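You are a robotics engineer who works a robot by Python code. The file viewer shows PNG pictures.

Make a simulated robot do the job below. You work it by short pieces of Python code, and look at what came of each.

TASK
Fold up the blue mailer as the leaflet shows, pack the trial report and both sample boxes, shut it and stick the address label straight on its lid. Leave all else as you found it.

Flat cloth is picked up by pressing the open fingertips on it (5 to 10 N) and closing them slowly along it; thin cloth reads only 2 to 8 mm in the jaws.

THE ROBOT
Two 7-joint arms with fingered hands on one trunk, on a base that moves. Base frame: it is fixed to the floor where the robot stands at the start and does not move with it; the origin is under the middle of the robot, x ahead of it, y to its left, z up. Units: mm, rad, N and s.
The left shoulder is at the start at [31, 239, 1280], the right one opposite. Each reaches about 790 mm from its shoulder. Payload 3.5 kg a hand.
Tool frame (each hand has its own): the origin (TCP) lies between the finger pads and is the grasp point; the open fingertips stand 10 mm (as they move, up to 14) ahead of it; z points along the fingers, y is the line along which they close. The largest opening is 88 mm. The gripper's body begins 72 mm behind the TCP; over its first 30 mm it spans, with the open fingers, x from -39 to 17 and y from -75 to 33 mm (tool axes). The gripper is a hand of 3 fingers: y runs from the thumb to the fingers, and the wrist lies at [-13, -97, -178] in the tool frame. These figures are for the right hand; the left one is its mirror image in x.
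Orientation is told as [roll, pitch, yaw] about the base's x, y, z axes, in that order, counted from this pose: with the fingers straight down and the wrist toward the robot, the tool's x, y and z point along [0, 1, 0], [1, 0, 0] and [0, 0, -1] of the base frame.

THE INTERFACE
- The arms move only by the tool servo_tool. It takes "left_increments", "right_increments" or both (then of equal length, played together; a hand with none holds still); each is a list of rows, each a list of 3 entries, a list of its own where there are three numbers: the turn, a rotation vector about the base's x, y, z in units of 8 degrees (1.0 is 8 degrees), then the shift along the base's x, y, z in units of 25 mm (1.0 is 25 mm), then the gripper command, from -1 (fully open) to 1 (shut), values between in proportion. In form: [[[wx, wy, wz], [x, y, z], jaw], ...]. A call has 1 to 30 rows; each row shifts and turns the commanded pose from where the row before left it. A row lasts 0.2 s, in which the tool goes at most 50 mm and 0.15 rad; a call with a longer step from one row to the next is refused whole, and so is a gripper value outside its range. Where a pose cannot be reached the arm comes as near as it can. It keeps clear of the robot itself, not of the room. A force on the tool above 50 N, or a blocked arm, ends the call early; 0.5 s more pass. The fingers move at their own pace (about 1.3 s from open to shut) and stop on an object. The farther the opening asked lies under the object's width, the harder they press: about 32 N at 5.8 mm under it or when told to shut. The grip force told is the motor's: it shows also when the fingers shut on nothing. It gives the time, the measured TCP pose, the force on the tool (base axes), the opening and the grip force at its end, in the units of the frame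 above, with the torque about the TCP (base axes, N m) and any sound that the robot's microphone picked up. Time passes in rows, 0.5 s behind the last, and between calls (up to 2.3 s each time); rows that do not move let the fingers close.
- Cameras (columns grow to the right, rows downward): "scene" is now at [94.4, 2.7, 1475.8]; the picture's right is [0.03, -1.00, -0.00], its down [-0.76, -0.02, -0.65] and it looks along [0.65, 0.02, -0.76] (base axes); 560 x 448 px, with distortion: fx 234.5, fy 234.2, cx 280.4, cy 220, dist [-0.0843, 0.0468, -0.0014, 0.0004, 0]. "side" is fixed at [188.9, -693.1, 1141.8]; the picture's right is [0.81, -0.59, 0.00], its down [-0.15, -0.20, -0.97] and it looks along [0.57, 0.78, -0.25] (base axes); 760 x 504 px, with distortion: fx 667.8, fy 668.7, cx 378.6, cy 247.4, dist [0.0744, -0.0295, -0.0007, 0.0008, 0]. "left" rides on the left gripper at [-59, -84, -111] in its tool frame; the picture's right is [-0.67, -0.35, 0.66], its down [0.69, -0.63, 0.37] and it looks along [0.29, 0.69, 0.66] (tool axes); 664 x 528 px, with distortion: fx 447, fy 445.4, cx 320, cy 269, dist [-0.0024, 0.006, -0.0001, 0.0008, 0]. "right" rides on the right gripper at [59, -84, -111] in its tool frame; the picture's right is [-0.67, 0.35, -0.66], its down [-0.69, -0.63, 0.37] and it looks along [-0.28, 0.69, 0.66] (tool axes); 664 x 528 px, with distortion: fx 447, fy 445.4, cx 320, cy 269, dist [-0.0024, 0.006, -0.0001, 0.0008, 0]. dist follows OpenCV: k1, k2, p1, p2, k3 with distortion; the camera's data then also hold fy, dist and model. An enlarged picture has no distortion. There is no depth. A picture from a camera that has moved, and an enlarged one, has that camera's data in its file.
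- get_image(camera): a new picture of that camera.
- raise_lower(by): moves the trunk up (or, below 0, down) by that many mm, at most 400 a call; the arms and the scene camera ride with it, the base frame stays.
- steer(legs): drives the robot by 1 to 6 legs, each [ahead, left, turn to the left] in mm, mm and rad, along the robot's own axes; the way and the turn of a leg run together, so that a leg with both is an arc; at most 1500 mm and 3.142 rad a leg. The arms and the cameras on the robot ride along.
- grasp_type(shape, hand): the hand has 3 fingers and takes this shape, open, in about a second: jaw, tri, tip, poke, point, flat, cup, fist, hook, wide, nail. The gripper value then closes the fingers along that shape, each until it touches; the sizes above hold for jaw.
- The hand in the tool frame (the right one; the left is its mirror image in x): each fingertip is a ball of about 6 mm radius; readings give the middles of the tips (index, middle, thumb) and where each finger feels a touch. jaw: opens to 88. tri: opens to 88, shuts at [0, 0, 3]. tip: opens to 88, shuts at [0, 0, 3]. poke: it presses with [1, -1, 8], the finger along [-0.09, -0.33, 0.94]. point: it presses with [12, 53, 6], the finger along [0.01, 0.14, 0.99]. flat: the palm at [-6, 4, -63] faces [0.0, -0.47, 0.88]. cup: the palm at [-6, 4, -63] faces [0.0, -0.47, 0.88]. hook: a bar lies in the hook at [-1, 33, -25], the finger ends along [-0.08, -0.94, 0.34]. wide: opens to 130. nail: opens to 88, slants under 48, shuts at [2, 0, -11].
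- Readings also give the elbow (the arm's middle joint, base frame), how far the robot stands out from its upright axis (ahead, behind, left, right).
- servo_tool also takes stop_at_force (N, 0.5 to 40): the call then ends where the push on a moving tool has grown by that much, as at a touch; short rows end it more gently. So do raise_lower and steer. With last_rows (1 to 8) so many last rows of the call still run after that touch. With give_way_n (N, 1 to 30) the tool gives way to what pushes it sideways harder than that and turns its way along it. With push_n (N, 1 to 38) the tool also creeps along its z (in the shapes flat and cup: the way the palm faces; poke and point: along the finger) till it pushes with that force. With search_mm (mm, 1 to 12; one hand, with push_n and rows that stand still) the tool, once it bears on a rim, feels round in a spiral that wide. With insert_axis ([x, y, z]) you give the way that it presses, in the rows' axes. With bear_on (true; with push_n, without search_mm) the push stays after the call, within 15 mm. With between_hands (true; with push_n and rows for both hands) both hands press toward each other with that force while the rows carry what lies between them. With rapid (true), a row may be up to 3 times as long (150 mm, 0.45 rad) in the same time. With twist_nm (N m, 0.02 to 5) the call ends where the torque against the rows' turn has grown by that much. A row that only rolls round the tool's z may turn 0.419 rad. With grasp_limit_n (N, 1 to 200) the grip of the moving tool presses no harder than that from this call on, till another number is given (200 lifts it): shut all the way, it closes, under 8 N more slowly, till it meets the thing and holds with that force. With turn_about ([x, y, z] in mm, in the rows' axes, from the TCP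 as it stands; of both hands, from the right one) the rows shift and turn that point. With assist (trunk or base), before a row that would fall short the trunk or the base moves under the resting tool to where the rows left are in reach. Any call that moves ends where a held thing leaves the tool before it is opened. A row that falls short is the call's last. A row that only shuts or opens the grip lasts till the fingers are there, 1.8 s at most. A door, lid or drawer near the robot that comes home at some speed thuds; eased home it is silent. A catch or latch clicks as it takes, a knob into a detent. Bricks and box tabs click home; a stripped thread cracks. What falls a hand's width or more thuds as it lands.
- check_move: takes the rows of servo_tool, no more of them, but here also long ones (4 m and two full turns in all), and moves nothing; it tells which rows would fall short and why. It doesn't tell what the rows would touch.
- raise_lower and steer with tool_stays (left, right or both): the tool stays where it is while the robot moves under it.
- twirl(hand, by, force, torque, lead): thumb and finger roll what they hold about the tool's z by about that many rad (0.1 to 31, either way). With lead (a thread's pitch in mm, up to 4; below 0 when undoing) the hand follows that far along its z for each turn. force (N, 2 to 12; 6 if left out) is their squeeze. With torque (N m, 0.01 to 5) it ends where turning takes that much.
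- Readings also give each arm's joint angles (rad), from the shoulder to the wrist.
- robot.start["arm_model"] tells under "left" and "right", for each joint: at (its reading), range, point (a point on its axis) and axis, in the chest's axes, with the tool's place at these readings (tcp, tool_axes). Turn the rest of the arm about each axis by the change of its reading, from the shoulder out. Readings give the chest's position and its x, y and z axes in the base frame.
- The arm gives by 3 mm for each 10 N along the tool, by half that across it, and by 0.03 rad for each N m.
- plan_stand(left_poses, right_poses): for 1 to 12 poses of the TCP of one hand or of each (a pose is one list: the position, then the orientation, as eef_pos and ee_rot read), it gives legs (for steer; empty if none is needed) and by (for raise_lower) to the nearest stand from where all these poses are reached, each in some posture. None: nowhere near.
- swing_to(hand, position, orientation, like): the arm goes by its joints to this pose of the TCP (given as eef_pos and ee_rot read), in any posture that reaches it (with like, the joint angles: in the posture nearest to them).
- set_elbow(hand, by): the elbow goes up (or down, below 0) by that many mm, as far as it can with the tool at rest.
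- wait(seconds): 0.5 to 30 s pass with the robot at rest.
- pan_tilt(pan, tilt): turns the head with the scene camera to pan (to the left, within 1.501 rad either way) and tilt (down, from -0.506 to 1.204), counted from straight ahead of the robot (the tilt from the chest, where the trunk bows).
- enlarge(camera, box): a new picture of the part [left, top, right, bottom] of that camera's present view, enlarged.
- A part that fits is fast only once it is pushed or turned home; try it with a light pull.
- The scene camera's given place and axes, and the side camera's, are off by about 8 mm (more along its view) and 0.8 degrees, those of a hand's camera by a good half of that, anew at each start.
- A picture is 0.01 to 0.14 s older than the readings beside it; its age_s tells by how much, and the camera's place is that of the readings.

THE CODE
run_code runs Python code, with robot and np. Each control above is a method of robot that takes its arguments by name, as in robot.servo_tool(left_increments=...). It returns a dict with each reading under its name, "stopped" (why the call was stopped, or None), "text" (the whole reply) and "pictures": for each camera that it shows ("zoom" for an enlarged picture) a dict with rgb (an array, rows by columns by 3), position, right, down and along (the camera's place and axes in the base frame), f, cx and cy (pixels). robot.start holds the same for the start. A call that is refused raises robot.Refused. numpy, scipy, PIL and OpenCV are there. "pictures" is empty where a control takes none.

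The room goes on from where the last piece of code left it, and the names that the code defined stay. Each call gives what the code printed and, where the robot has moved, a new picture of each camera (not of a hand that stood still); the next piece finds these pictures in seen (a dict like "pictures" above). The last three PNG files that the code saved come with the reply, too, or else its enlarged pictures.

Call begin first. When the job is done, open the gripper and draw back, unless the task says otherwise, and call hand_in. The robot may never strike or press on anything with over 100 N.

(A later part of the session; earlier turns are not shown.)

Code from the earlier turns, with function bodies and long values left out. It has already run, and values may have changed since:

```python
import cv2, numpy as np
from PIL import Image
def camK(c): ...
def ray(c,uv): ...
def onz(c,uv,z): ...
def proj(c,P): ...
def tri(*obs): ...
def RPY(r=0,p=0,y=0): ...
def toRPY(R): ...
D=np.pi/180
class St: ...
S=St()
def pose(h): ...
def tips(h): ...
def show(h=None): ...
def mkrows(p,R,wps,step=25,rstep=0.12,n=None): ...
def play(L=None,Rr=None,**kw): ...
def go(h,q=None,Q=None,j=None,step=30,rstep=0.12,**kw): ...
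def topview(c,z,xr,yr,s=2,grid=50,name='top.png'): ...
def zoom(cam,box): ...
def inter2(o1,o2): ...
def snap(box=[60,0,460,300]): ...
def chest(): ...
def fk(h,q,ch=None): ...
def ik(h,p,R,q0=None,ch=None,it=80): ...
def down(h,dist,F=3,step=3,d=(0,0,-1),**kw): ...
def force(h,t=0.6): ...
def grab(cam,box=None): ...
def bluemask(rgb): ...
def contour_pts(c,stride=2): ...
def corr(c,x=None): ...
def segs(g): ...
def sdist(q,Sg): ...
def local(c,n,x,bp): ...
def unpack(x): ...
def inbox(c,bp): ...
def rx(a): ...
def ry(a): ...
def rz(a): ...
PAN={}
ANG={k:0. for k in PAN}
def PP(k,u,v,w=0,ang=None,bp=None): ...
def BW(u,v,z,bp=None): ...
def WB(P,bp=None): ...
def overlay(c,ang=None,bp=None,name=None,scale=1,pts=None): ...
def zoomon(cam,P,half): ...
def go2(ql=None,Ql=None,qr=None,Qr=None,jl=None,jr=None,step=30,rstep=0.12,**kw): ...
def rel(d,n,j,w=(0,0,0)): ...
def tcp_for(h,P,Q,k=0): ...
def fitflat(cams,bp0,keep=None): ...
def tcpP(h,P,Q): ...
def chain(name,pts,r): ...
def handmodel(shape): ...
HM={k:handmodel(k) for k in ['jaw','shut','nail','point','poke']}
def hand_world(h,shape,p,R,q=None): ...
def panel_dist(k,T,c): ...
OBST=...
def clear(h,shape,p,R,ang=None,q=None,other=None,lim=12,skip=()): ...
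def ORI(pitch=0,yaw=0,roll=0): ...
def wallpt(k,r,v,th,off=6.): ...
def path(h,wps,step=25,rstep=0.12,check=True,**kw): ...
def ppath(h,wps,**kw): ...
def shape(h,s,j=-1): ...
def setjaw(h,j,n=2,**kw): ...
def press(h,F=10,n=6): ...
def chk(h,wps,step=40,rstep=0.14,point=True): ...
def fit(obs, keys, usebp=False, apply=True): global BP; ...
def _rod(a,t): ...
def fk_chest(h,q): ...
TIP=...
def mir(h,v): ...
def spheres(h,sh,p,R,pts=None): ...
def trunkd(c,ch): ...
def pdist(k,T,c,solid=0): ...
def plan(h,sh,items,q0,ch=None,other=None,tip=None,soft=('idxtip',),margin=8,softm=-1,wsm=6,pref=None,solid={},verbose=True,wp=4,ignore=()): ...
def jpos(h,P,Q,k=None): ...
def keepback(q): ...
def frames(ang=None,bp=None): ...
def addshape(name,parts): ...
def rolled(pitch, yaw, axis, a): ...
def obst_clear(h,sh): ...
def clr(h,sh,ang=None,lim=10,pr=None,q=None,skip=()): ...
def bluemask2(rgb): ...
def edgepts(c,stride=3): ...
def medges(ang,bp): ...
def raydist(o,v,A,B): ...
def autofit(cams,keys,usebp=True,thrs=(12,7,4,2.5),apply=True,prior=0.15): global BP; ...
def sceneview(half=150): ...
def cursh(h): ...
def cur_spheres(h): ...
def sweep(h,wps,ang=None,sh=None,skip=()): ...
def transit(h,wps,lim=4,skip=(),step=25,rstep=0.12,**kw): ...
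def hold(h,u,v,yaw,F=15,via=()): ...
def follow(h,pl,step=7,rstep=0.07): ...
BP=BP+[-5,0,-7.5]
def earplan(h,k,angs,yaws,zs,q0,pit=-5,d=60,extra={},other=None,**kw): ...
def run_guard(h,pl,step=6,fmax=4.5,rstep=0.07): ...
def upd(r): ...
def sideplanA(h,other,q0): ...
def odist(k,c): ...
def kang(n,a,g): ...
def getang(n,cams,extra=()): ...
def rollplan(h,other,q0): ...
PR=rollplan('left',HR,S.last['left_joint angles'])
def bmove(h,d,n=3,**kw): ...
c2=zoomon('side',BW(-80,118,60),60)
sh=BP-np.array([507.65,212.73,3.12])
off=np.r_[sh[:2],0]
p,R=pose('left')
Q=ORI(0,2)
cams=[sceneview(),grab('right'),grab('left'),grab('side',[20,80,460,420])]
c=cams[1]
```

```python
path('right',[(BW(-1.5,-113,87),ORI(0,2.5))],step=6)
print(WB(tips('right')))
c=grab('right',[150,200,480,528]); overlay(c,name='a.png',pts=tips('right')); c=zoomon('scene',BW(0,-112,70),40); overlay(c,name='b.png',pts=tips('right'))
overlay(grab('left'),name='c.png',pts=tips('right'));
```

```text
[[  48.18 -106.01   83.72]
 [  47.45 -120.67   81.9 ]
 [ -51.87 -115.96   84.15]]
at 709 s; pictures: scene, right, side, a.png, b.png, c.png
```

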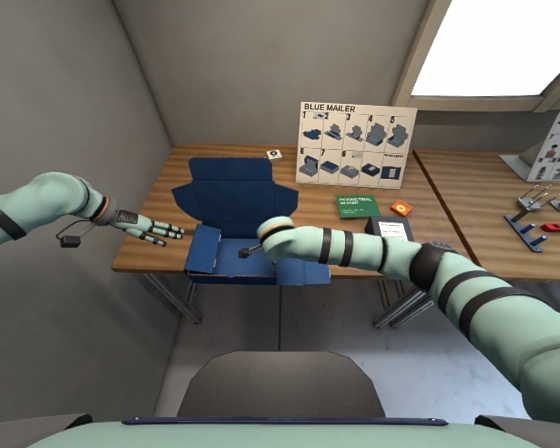

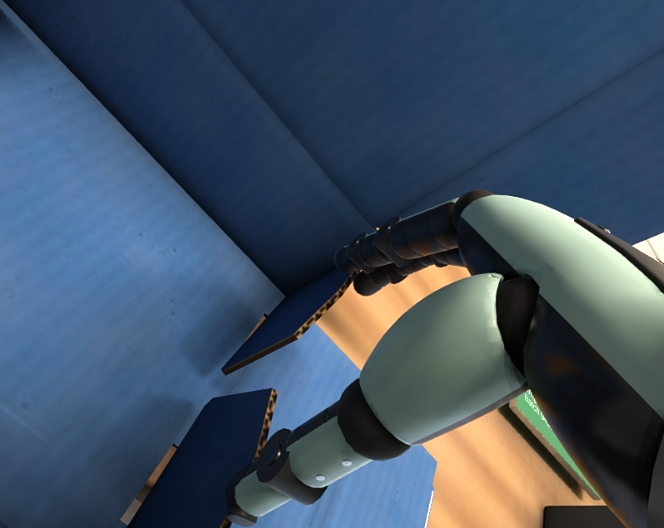

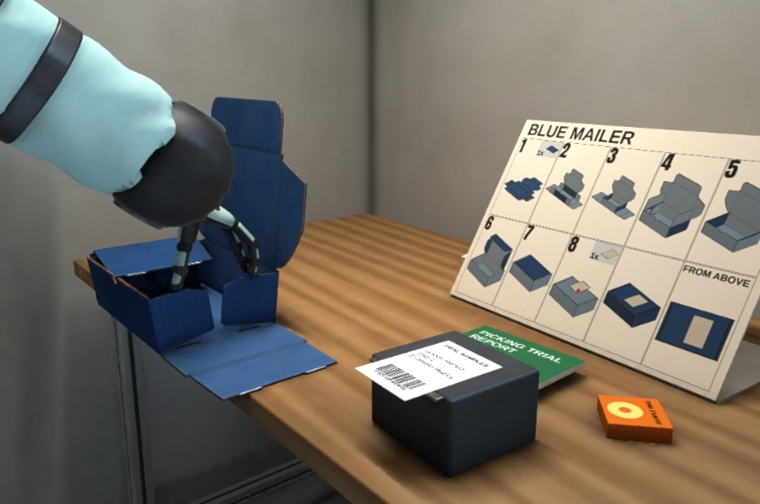

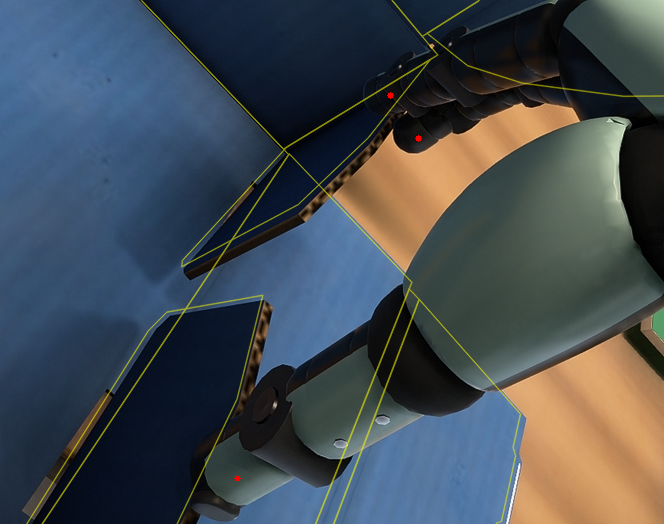

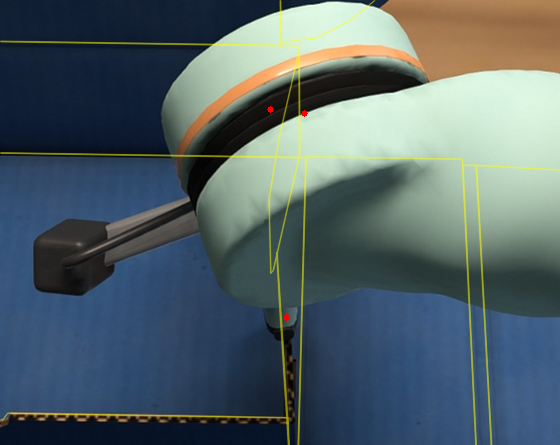

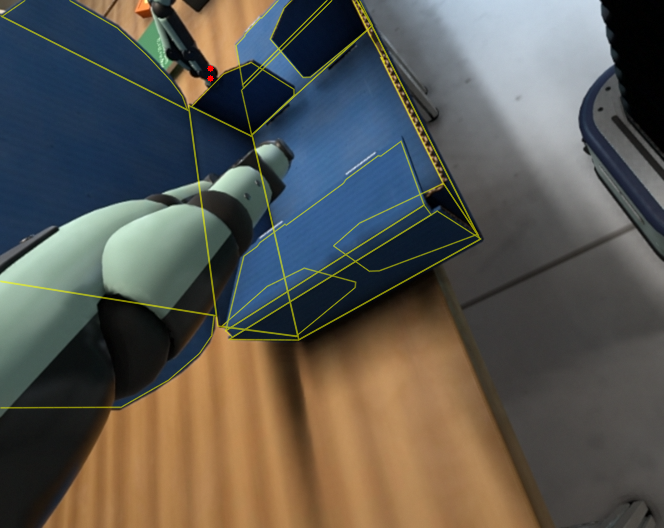

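```python
play(None,rel(rz(BP[2])@np.array([0,-0.8,0]),1,-1,w=(0,0,0.9*D)))
r=down('right',8,F=1.5,step=1); print(WB(tips('right')),r['right_force'],r.get('right_touch'),r['right_grip_width'])
rows=[[[0,0,0],[0,0,-0.7/25],j] for j in np.linspace(-0.95,-0.68,7)]
r=play(None,rows+[[[0,0,0],[0,0,0],-0.68]]*3); print(WB(tips('right')),r['right_force'],r.get('right_touch'),r['right_grip_width'])
cams=[sceneview(),grab('right'),grab('left'),grab('side',[20,80,460,420])]; autofit(cams,['F','B'])
overlay(zoomon('side',BW(0,-112,70),110),name='b.png');
```

```text
STOPPED stopped in row 3 (right hand): the force on the tool changed by as much as was asked; the commanded pose now lies on the row's line, as far along as the tool got
[[  46.99 -104.57   83.66]
 [  47.05 -118.6    82.76]
 [ -52.89 -116.12   84.  ]] [-0.4, -0.3, -0.3] None 87.9
STOPPED stopped in row 8 (right hand): the held thing left the tool; the commanded pose is now the measured one
[[  39.27 -106.29   77.49]
 [  41.22 -120.09   78.2 ]
 [ -49.36 -116.73   79.56]] [-1.4, 0.4, 2.5] [None, [-5.9, 47.0, 8.7], None] 74.4
autofit {'F': (88.6, 0.2), 'B': (88.5, 0.1)} [508.39 214.96   2.69] [(313, 412), (387, 726), (420, 561), (386, 468)] rms 0.83
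at 713 s; pictures: scene, right, side, b.png
```

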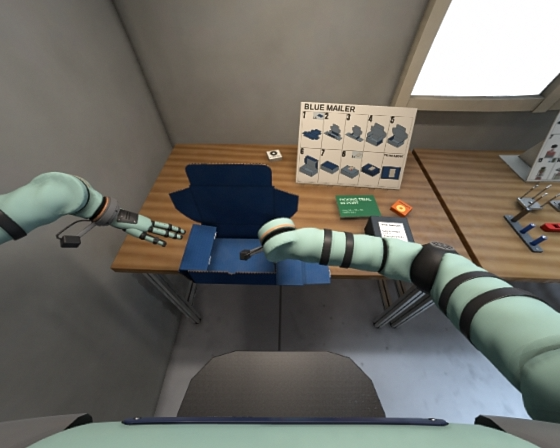

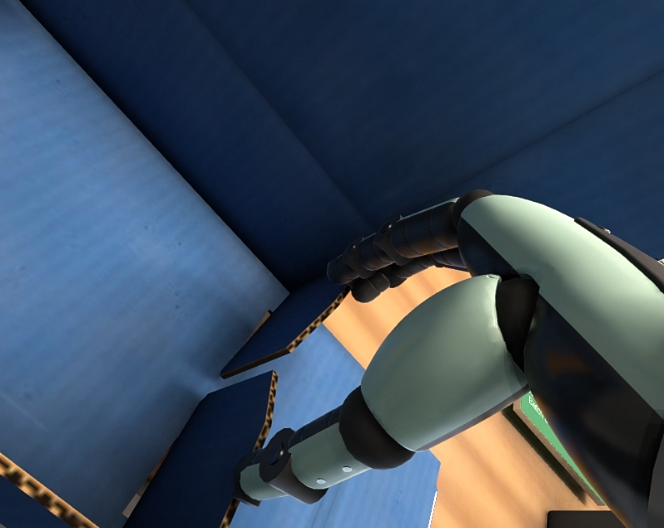

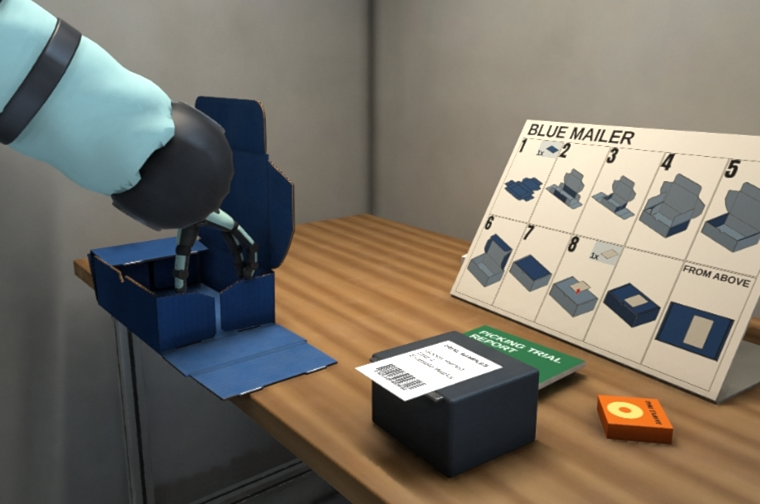

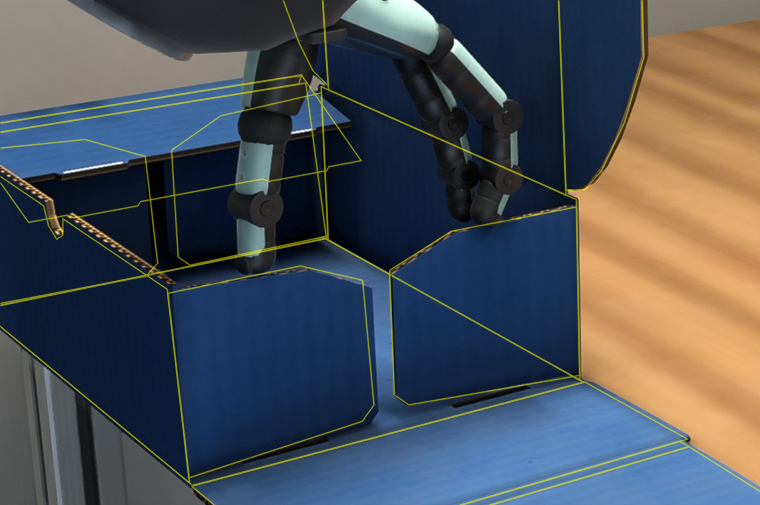

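```python
press('right',10); print(WB(tips('right')))
ANG.update(F=90,B=89,SL=70,KL=45,IL=62,eFL=90,eBL=90)
cams=[sceneview(),grab('right'),grab('left'),grab('side',[20,80,460,420])]; autofit(cams,['F','B','SL','KL','IL'])
Image.fromarray(np.hstack([overlay(cams[2]),overlay(cams[1])])).save('a.png'); overlay(zoomon('scene',BW(0,60,50),65),name='b.png');
```

```text
press [509.6, 103.2, 878.9] [-2.7, -0.1, 9.4] [None, [-6.2, 43.7, 10.1], [0.5, -48.6, 8.6]]
[[  38.51 -104.3    75.28]
 [  37.75 -118.66   76.27]
 [ -46.65 -114.33   75.39]]
autofit {'F': (90.8, 0.2), 'B': (91.6, 0.1), 'SL': (69.4, 0.4), 'KL': (50.1, 4.7), 'IL': (64.9, 4.8)} [507.99 214.65   2.79] [(354, 452), (307, 670), (500, 577), (360, 446)] rms 0.99
at 715 s; pictures: scene, side, a.png, b.png
```

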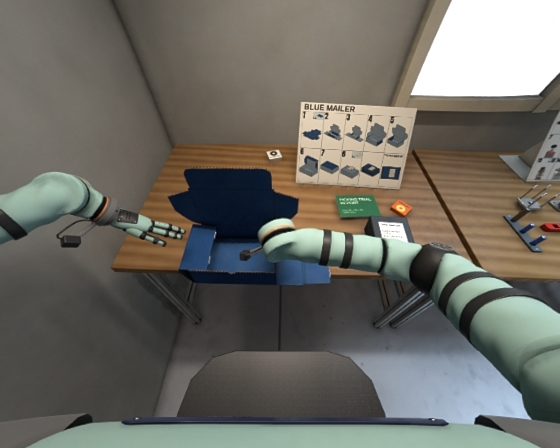

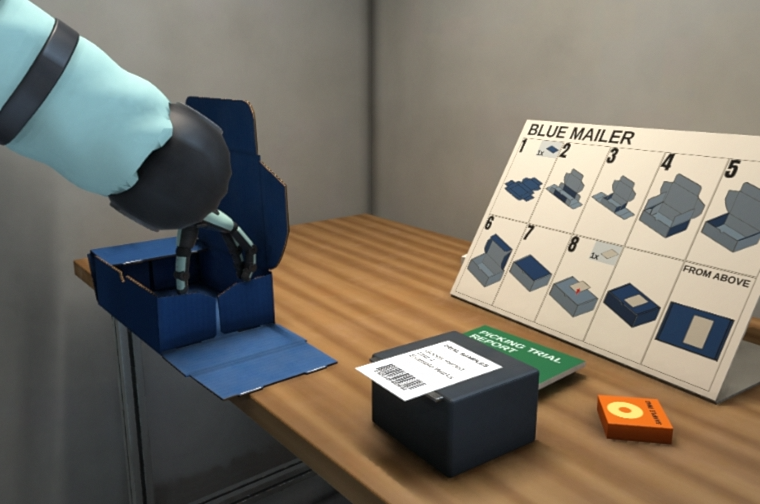

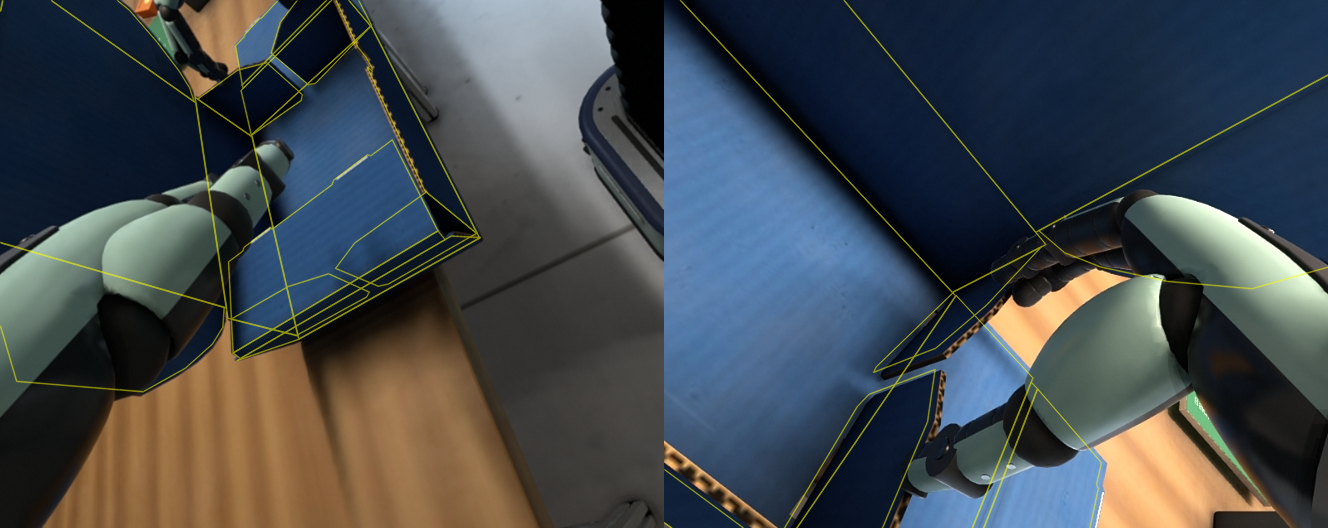

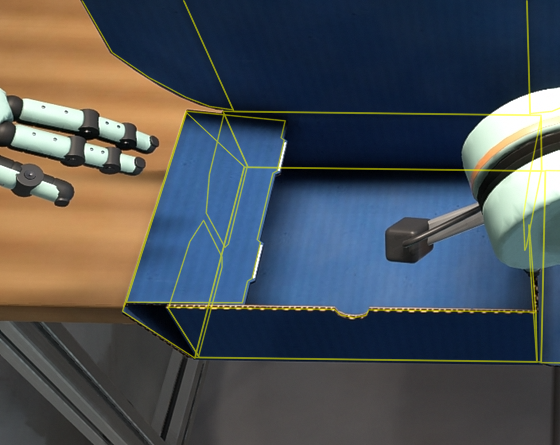

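```python
press('right',6)
def jawshape(w):
    t=1-w/88; L=lambda a,b:tuple(np.array(a)*(1-t)+np.array(b)*t)
    parts=[]
    for n,x in(('idx',5),('mid',-8.5)):
        p,d,tp=L((37,-32),(27,-27)),L((44.6,-11.4),(14,-8)),L((50,2.5),(6,3))
        parts+=chain(n,[(x+(3 if x>0 else 0),27,-67),(x,)+p,(x,)+d],7)+chain(n+'tip',[(x,)+d,(x,)+tp],6)
    m,i,tp=L((1,-39.4,-46),(1,-23,-42)),L((0,-47.6,-16.5),(0,-12,-14)),L((0,-50.4,0.6),(0,-6.5,2.5))
    parts+=chain('thenar',[(3,-25,-88),0.75*np.array(m)+0.25*np.array((3,-25,-88))],14)+chain('thumb',[m,m],10)+chain('thumb',[m,i],7)+chain('thumbtip',[i,tp],6)
    k='j%d'%round(w); addshape(k,parts); return k
def cursh(h):
    s=S.last[h+'_shape']
    if s in('jaw','tri','tip'): return jawshape(min(88,max(0,S.last[h+'_grip_width'])))
    return s if s in HM else 'jaw'
def JW(w): return float(np.clip(1-w/44,-1,1))
def pinchpose(h,th,fi,u=0):
    s=1 if h=='left' else -1; th=np.array(th,float); fi=np.array(fi,float); d=fi-th; pit=np.degrees(np.arctan2(-d[1],-d[0])); w=np.hypot(*d)-12.5
    Q=ORI(pit,-90*s); m=(th+fi)/2; return BW(u,s*m[0],m[1])-Q@np.array([0,0,2.]),Q,w
def stages(n): return [((160,58),(86,90),{'S'+n:70,'K'+n:50,'I'+n:65}),((152,52),(84,80),{'S'+n:70,'K'+n:50,'I'+n:65}),((141,54),(78,70),{'S'+n:79,'K'+n:53,'I'+n:65}),((131,52),(73,58),{'S'+n:88,'K'+n:57,'I'+n:66}),
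  ((129,48),(75,43),{'S'+n:90,'K'+n:65,'I'+n:72}),((129,41),(82,32),{'S'+n:90,'K'+n:73,'I'+n:79}),((129,33),(92,25),{'S'+n:90,'K'+n:81,'I'+n:85}),((129,26),(104,21),{'S'+n:90,'K'+n:89,'I'+n:90})]
PJ=[]; q=np.array(S.last['left_joint angles'])
for th,fi,a in stages('L'):
    p,Q,w=pinchpose('left',th,fi); q,e,_=ik('left',p,Q,q); PJ.append((p,Q,JW(w)))
    print(th,fi,round(w),np.round(toRPY(Q)/D),round(e,3),np.round(q,1),clr('left',jawshape(w),a,lim=4,pr=(p,Q),q=q))
shape('left','jaw'); setjaw('left',PJ[0][2])
transit('left',[(PJ[0][0]+[0,0,45],PJ[0][1]),PJ[0][:2]],lim=2)
print(S.last['left_grip_width'],WB(tips('left')),S.last['left_elbow'])
```

```text
press [511.5, 100.6, 880.1] [0.4, -0.4, 3.0] [None, [-7.0, 47.6, 8.6], None]
(160, 58) (86, 90) 68 [  0. -23. -87.] 0.0 [ 0.6  0.9 -0.7  1.1  2.6 -1.5 -1.3] {}
(152, 52) (84, 80) 61 [  0. -22. -87.] 0.001 [ 0.6  0.8 -0.7  1.1  2.6 -1.5 -1.3] {'idxtip/IL': -1, 'midtip/IL': -1}
(141, 54) (78, 70) 52 [  0. -14. -87.] 0.0 [ 0.6  0.9 -0.7  1.2  2.4 -1.4 -1.2] {'thumbtip/SL': 3, 'thumb/SL': 4, 'thumb/KL': 4, 'idxtip/IL': -3, 'midtip/IL': -3}
(131, 52) (73, 58) 46 [ -0.  -6. -87.] 0.0 [ 0.7  0.9 -0.8  1.3  2.2 -1.3 -1. ] {'thumbtip/SL': 2, 'thumb/SL': 3, 'thumb/KL': 4, 'idxtip/IL': -4, 'midtip/IL': -4}
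(129, 48) (75, 43) 42 [  0.   5. -87.] 0.001 [ 0.7  0.9 -0.9  1.4  2.  -1.3 -0.9] {'thumbtip/SL': 2, 'thumb/SL': 0, 'thumb/KL': 0, 'idxtip/IL': -4, 'midtip/IL': -4}
(129, 41) (82, 32) 35 [  0.  11. -87.] 0.0 [ 0.8  0.9 -1.   1.4  1.9 -1.3 -0.8] {'thumb/eFL': 3, 'thumb/eBL': 3, 'thumbtip/SL': 1, 'thumb/SL': -2, 'thumb/KL': -2, 'idxtip/IL': -2, 'thumb/IL': 3, 'midtip/IL': -2}
(129, 33) (92, 25) 25 [  0.  12. -87.] 0.0 [ 0.8  0.9 -1.   1.4  1.9 -1.3 -0.8] {'thumb/eFL': 4, 'thumb/eBL': 4, 'thumbtip/SL': 1, 'thumb/SL': -3, 'thenar/SL': -1, 'thumb/KL': -3, 'thenar/KL': -1, 'idxtip/IL': 0, 'thumb/IL': 3, 'thenar/IL': 1, 'midtip/IL': 0}
(129, 26) (104, 21) 13 [  0.  11. -87.] 0.001 [ 0.8  0.9 -1.   1.4  1.9 -1.3 -0.8] {'thumbtip/SL': 2, 'thumb/SL': 1, 'thenar/SL': -3, 'thumb/KL': 2, 'thenar/KL': -3, 'idxtip/IL': 1, 'thenar/IL': 3, 'midtip/IL': 1}
min clearance [('SL', (7, 'thumbtip', 1, 0.75)), ('KL', (7, 'thumbtip', 1, 0.75))]
68.1 [[ -6.55  86.42  88.07]
 [  7.74  87.65  88.66]
 [ -1.98 161.77  56.9 ]] [228.5, 507.8, 1082.1]
at 722 s; pictures: scene, left, side
```

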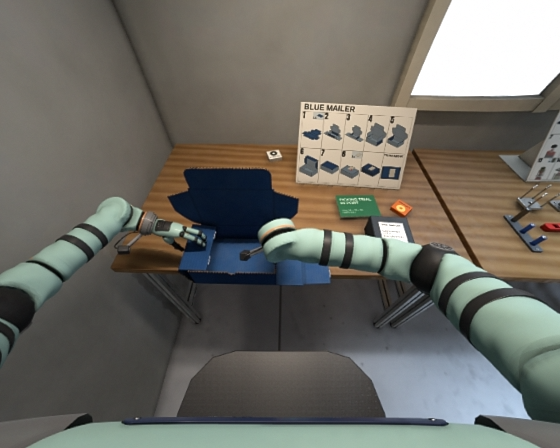

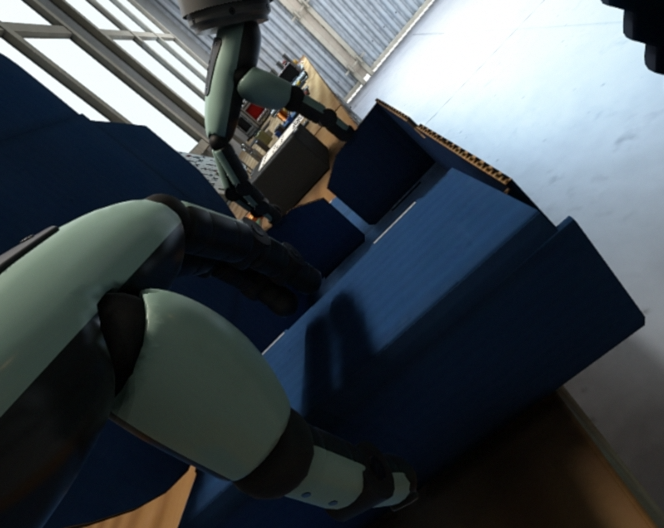

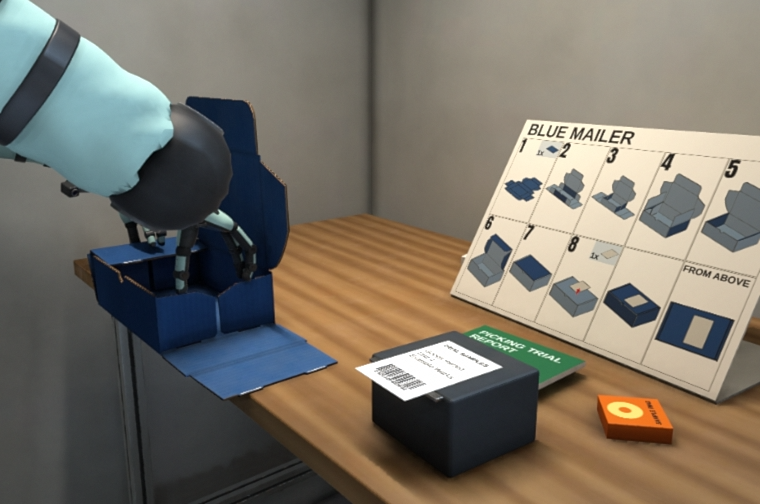

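```python
press('right',8)
def jstage(h,p,Q,w,n=6,**kw):
    P,R=pose(h); rows=mkrows(P,R,[(p,Q,0)],n=[n]); w0=44*(1-S.jaw[h]); k=max(1,min(n,int(abs(w-w0)//3.6)))
    for i,r in enumerate(rows): r[2]=JW(w0+(w-w0)*np.floor((i+1)*k/n+0.5)/k) if abs(w-w0)>=3.3 else S.jaw[h]
    rows=rows+[[[0,0,0],[0,0,0],rows[-1][2]]]*2
    r=play(rows if h=='left' else None,rows if h=='right' else None,**kw)
    print('w',r[h+'_grip_width'],'ff',r[h+'_finger_force'],'F',r[h+'_force'],np.round(WB(tips(h))[:,1:]).tolist(),[t is not None for t in (r.get(h+'_touch') or [])]); return r
for th,fi in [((152,52),(84,80)),((141,54),(78,70)),((130,52),(73,59)),((128.5,46),(75,44))]:
    jstage('left',*pinchpose('left',th,fi))
ANG.update(SL=90,KL=65,IL=72); cams=[sceneview(),grab('right'),grab('side',[20,80,460,420])]; autofit(cams,['F','B'])
c=zoomon('scene',BW(-50,90,60),40); c2=zoomon('side',BW(-60,100,50),80)
Image.fromarray(np.hstack([overlay(c)[:440],c2['rgb'][:440]])).save('c.png')
```

```text
press [510.9, 102.1, 880.4] [-2.8, 0.5, 8.2] [None, [-5.8, 44.1, 8.5], [-0.5, -48.5, 8.1]]
w 61.0 ff 0.1 F [-0.6, 1.1, 2.5] [[85.0, 79.0], [84.0, 79.0], [152.0, 51.0]] [False, True, False]
w 52.9 ff 2.3 F [1.7, 4.5, 13.9] [[79.0, 76.0], [79.0, 76.0], [143.0, 58.0]] [True, True, True]
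w 49.0 ff 23.1 F [1.3, 16.2, 43.4] [[77.0, 74.0], [77.0, 75.0], [140.0, 62.0]] [True, True, True]
STOPPED stopped in row 2 (left hand): the force on the tool passed its limit at 51 N (the readings are from after the stop); the commanded pose is now the measured one
w 29.2 ff 22.3 F [1.4, 0.5, 5.7] [[85.0, 74.0], [83.0, 76.0], [114.0, 71.0]] [True, True, True]
autofit {'F': (91.9, 0.2), 'B': (90.2, 0.1)} [510.78 210.37   4.02] [(244, 418), (345, 754), (319, 510)] rms 0.93
at 731 s; hardest force stop 51 N; pictures: scene, left, side, c.png
```

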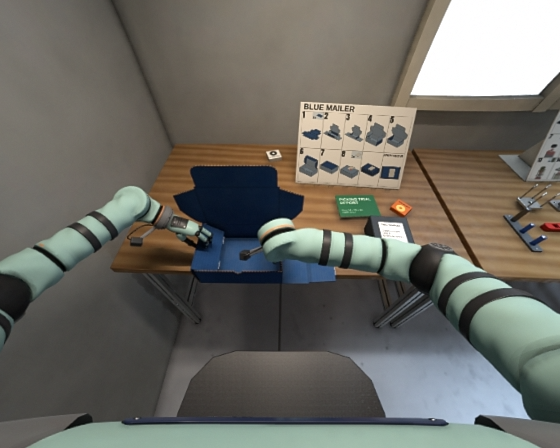

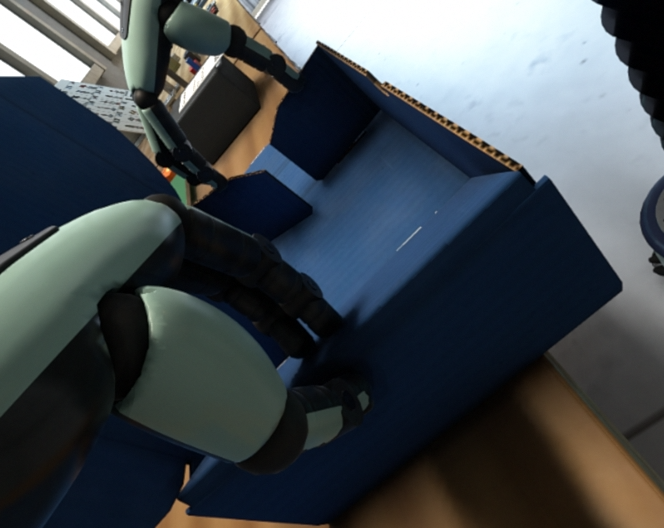

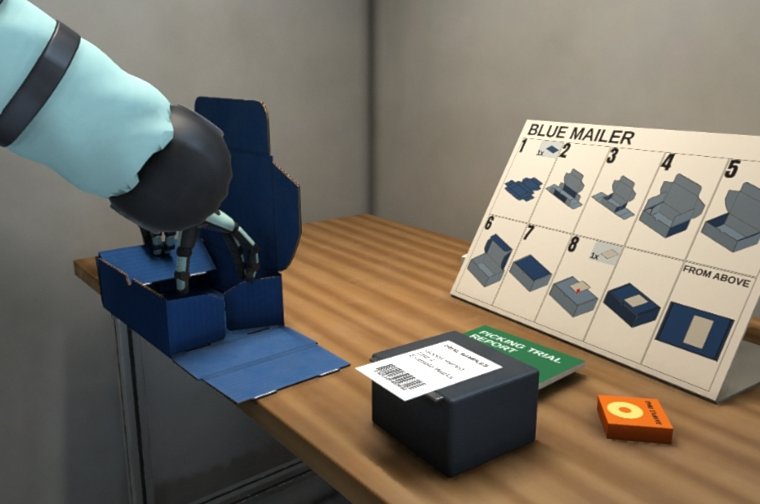

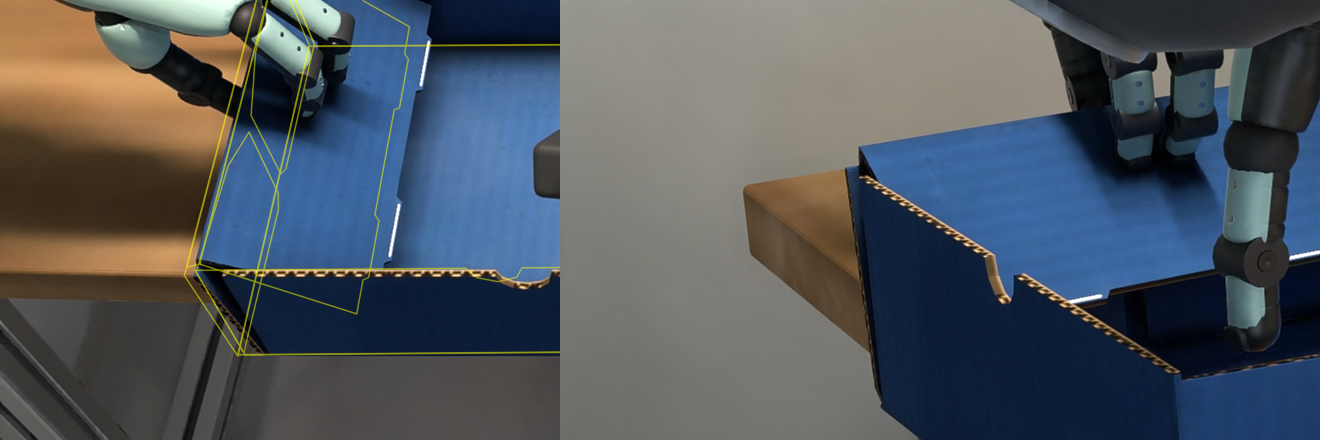

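```python
show()
print(BP, ANG)
import inspect
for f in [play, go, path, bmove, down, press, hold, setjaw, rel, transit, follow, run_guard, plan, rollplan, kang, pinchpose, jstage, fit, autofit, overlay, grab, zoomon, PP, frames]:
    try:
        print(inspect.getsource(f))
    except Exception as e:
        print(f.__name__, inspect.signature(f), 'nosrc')
```

```text
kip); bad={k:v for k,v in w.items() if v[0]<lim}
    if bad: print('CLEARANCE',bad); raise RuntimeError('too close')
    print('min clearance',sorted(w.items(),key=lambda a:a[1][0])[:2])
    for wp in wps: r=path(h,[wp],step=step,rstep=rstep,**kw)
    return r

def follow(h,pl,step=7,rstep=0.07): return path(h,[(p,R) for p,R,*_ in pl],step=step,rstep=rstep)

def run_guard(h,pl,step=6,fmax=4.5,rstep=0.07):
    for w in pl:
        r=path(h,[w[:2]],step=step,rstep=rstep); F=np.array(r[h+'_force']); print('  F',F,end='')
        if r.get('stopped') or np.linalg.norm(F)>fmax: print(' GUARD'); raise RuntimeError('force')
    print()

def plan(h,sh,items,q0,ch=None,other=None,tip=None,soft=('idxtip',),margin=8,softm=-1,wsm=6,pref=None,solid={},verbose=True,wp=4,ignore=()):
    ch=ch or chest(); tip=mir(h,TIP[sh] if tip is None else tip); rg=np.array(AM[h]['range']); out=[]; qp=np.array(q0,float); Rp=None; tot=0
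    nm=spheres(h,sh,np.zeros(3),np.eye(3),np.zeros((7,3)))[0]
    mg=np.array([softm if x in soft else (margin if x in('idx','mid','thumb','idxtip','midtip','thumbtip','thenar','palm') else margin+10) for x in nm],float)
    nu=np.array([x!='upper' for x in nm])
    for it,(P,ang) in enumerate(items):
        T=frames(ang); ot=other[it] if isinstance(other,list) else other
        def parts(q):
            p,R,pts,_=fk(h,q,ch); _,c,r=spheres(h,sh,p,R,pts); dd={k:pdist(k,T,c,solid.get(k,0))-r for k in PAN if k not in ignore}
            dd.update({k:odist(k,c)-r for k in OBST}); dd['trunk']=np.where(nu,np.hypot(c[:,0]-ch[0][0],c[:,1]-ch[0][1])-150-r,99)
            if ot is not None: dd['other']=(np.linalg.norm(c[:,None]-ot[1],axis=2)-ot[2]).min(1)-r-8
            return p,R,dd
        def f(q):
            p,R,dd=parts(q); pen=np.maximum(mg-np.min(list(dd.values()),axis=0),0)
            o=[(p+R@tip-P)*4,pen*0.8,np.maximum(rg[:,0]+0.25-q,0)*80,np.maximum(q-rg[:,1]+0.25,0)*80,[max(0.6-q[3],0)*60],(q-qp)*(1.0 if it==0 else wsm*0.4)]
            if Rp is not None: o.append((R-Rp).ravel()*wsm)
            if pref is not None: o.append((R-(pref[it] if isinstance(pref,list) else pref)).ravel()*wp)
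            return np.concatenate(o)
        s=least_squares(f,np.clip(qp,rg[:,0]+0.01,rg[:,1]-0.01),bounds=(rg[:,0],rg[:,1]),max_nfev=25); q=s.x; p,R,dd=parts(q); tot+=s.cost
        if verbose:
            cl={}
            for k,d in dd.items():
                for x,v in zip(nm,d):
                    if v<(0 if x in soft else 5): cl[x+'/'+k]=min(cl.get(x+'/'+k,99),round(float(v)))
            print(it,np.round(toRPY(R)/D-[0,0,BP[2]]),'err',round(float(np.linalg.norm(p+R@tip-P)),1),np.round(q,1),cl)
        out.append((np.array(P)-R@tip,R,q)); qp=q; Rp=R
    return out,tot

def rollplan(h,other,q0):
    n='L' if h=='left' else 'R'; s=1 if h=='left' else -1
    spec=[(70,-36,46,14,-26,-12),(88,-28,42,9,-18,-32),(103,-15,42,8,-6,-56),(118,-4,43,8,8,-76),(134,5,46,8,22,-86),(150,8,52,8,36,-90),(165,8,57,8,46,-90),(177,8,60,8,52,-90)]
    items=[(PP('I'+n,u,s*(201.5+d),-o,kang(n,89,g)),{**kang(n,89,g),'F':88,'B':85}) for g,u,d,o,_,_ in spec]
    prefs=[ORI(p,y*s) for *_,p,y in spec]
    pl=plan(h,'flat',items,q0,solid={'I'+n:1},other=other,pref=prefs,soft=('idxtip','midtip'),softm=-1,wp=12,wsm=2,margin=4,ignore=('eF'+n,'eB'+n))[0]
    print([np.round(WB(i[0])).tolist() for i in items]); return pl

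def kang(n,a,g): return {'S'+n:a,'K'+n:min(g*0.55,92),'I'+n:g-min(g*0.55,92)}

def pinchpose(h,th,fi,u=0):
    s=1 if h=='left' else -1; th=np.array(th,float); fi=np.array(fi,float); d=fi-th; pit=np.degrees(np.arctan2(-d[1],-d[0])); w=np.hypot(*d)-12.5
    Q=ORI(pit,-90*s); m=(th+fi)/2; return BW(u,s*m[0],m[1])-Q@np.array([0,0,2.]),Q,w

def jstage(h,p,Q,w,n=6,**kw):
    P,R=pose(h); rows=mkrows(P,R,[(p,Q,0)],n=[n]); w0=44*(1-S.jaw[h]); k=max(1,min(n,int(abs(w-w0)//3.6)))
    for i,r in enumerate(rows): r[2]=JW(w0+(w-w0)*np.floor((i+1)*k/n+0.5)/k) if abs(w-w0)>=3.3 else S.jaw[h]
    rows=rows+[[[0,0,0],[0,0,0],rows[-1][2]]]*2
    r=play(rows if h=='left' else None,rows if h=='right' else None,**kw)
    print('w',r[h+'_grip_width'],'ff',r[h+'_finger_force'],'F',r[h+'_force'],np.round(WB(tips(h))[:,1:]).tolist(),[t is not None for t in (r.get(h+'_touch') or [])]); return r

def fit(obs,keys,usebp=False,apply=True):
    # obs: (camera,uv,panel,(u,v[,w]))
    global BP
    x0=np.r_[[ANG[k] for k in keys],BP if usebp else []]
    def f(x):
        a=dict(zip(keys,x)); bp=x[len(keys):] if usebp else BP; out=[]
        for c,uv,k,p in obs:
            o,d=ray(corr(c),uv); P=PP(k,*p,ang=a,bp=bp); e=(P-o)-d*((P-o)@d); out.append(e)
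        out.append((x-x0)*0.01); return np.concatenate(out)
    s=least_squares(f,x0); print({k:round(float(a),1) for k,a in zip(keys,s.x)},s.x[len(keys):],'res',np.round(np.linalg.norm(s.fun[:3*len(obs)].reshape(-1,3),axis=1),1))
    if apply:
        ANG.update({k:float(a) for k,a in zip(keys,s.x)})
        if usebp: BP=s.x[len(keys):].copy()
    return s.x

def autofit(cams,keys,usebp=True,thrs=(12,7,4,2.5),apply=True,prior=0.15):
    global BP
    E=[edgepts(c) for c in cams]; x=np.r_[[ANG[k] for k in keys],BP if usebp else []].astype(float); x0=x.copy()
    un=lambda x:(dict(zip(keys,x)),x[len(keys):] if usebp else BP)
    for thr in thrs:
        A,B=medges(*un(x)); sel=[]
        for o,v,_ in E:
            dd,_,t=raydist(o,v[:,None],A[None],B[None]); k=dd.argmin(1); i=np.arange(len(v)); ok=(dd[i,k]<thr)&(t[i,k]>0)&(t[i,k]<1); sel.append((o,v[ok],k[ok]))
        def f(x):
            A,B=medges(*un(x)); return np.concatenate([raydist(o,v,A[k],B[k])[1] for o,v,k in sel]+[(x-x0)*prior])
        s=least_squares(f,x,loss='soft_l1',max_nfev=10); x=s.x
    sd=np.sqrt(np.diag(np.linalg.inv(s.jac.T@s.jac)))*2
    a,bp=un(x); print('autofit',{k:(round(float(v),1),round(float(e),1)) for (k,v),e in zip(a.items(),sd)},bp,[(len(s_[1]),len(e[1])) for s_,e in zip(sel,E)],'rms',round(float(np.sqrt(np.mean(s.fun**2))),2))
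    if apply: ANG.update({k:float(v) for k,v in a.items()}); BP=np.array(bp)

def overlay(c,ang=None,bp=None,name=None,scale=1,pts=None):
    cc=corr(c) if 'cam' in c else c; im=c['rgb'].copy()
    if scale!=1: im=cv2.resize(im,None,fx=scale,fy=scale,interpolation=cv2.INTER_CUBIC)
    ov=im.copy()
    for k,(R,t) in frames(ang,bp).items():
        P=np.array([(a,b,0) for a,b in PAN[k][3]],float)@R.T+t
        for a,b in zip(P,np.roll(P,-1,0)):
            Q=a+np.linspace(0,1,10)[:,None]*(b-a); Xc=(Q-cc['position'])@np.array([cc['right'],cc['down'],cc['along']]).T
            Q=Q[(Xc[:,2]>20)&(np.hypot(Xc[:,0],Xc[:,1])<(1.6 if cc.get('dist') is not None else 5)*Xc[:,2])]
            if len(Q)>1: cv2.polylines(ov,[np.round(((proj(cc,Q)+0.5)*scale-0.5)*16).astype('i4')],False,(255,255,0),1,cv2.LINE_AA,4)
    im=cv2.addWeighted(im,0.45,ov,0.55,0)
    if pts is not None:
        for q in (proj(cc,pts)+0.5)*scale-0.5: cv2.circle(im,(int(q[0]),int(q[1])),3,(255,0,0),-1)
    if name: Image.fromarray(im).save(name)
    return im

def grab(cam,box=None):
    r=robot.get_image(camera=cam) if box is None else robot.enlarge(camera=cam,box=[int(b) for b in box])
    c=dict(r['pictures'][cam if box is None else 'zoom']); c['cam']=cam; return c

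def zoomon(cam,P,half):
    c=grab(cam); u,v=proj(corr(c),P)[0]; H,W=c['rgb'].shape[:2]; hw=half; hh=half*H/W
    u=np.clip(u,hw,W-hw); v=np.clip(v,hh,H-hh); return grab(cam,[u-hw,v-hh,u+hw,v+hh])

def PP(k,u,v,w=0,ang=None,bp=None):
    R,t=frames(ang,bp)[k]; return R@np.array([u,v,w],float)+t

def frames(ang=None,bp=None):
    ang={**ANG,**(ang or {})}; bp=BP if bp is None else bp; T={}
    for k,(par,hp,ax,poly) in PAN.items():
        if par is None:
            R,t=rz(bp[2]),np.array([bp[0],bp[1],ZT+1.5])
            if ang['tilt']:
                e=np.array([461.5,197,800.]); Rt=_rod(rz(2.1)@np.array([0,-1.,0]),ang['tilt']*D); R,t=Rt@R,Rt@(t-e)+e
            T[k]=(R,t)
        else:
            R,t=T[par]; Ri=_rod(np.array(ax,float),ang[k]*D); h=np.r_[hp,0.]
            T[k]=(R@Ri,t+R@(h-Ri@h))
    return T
at 731 s; pictures: none, as the robot has not moved
```

```python
show()
print(BP, ANG)
import inspect
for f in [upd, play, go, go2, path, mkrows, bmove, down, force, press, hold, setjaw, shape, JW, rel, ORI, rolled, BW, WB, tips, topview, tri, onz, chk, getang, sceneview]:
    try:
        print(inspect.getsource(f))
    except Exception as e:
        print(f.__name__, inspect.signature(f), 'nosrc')
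print(PAN); print(TIP); print(OBST)
```

```text
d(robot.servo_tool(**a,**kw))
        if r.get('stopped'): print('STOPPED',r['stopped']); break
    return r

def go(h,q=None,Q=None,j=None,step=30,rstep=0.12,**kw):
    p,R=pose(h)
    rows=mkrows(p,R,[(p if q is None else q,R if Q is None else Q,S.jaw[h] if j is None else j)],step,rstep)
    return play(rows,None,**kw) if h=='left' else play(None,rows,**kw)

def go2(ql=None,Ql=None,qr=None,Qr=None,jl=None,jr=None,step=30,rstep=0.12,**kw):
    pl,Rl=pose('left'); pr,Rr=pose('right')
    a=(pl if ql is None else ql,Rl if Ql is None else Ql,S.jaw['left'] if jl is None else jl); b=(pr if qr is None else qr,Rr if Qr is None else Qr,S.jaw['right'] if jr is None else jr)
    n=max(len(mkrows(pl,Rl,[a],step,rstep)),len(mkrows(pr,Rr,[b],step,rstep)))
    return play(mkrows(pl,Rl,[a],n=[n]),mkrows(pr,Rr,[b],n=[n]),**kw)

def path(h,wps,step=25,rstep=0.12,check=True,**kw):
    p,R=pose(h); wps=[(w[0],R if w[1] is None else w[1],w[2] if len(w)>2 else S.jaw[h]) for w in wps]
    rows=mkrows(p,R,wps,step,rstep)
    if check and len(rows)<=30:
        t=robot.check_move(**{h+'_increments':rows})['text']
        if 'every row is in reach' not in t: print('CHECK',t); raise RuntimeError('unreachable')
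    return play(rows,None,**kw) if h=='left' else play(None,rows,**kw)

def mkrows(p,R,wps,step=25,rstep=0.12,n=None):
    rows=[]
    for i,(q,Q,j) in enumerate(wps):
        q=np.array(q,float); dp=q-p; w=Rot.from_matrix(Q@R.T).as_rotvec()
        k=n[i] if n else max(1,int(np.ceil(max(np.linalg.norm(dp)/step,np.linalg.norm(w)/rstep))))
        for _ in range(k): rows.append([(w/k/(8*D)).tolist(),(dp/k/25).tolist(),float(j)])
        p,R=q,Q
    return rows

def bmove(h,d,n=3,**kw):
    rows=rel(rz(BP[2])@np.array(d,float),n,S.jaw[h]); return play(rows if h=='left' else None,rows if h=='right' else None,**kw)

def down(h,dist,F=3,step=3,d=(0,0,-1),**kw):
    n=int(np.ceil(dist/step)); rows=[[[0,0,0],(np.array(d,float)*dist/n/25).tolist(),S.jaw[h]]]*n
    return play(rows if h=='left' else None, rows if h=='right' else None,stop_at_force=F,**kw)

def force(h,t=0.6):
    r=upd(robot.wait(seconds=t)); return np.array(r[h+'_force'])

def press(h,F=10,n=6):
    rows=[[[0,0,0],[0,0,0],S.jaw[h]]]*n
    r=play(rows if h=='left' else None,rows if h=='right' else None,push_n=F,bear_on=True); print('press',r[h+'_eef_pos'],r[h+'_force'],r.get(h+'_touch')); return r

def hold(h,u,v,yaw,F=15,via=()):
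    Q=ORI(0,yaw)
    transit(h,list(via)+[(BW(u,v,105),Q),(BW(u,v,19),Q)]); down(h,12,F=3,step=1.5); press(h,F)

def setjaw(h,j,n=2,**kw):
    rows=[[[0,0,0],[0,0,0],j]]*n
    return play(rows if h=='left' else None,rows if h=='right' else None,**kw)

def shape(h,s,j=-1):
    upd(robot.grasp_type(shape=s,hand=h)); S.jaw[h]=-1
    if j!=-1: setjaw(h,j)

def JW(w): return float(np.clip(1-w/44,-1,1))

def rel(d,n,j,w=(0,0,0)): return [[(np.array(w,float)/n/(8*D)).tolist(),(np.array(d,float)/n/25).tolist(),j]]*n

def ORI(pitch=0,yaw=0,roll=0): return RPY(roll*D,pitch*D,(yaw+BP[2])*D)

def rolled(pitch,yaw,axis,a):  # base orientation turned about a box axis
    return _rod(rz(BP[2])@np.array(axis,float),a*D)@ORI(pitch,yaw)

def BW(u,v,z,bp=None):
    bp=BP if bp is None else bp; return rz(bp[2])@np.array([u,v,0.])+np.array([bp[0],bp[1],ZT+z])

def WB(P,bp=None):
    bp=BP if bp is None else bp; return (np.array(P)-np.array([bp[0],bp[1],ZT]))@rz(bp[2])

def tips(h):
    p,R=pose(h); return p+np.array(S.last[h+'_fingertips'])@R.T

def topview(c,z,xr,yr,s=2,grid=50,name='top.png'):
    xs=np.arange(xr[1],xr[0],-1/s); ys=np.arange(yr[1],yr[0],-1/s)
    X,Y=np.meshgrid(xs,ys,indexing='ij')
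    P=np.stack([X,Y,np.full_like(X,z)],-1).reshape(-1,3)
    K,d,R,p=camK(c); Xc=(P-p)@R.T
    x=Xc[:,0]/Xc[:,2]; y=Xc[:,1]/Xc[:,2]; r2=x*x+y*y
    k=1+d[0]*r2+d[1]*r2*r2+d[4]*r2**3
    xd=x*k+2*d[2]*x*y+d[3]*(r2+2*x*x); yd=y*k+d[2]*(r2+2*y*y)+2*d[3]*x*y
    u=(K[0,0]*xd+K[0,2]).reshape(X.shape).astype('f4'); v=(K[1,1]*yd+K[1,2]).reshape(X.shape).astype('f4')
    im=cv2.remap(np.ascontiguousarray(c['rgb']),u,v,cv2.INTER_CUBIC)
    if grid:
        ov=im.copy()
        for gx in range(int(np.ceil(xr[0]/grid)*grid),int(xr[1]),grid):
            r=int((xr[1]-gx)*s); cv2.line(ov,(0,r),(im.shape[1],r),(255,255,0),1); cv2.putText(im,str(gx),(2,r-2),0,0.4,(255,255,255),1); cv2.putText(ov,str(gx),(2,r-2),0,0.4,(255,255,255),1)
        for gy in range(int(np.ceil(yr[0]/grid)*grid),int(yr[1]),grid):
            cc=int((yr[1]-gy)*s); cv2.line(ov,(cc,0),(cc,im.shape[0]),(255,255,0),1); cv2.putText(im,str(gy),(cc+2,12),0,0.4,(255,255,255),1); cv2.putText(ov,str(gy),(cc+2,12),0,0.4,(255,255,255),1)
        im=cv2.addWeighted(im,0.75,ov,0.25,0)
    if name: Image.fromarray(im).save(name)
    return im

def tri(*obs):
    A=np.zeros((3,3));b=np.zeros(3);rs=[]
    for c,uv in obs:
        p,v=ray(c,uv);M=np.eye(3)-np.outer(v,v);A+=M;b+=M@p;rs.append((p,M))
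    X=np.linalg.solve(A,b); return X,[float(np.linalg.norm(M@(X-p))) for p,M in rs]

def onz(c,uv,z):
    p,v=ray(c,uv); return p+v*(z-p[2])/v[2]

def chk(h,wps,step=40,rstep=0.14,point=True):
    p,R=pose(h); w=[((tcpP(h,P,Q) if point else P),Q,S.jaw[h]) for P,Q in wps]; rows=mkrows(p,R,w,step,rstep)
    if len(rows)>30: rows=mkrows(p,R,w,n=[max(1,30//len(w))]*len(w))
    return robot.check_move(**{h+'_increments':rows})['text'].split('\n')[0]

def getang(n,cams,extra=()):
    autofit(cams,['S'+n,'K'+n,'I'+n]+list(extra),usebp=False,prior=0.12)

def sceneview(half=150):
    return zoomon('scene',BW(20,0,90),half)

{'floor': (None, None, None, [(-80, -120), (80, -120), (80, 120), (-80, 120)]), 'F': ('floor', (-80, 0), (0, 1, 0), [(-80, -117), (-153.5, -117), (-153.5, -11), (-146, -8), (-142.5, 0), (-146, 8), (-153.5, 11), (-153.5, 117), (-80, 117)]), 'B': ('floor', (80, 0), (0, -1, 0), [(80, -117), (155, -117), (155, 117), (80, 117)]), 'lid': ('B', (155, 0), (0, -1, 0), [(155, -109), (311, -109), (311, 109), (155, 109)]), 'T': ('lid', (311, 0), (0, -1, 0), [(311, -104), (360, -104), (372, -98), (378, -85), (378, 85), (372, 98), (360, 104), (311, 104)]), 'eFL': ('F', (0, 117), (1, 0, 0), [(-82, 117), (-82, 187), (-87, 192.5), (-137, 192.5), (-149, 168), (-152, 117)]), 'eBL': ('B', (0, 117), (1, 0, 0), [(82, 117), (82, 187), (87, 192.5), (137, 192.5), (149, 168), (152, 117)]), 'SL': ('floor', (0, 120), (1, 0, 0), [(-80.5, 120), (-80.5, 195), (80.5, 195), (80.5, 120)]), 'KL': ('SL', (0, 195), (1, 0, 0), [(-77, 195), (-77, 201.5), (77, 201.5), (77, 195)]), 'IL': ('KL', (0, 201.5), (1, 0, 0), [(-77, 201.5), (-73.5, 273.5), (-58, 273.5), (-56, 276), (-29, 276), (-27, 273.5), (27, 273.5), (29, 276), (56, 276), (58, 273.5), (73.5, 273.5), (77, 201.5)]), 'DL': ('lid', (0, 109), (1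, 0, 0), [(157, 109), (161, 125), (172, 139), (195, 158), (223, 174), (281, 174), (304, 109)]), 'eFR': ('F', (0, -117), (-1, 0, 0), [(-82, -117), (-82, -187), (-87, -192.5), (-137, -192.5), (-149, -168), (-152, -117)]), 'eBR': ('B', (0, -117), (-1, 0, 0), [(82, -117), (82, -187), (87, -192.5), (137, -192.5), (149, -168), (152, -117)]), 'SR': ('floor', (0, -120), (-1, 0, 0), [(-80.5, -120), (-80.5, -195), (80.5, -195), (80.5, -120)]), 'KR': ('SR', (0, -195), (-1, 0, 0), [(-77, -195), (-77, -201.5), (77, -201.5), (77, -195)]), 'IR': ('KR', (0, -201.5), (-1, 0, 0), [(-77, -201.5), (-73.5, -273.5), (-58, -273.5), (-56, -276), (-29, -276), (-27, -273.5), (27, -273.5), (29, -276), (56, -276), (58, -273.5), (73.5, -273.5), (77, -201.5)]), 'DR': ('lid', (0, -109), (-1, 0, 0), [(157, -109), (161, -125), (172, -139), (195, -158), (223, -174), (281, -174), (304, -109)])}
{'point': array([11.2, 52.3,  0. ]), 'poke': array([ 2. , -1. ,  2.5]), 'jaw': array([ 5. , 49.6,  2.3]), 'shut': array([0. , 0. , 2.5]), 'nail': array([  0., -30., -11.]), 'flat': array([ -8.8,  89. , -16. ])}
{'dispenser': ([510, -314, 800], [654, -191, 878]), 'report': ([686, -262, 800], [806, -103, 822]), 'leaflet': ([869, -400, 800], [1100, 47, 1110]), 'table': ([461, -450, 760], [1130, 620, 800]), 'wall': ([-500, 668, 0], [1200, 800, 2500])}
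at 731 s; pictures: none, as the robot has not moved
```

```python
c1=sceneview(); c2=grab('right'); c3=grab('side',[20,80,460,420]); c4=grab('left')
Image.fromarray(c1['rgb']).save('a.png'); Image.fromarray(c3['rgb']).save('b.png'); Image.fromarray(np.hstack([c2['rgb'],c4['rgb']])).save('c.png')
```

```text
at 731 s; pictures: a.png, b.png, c.png
```

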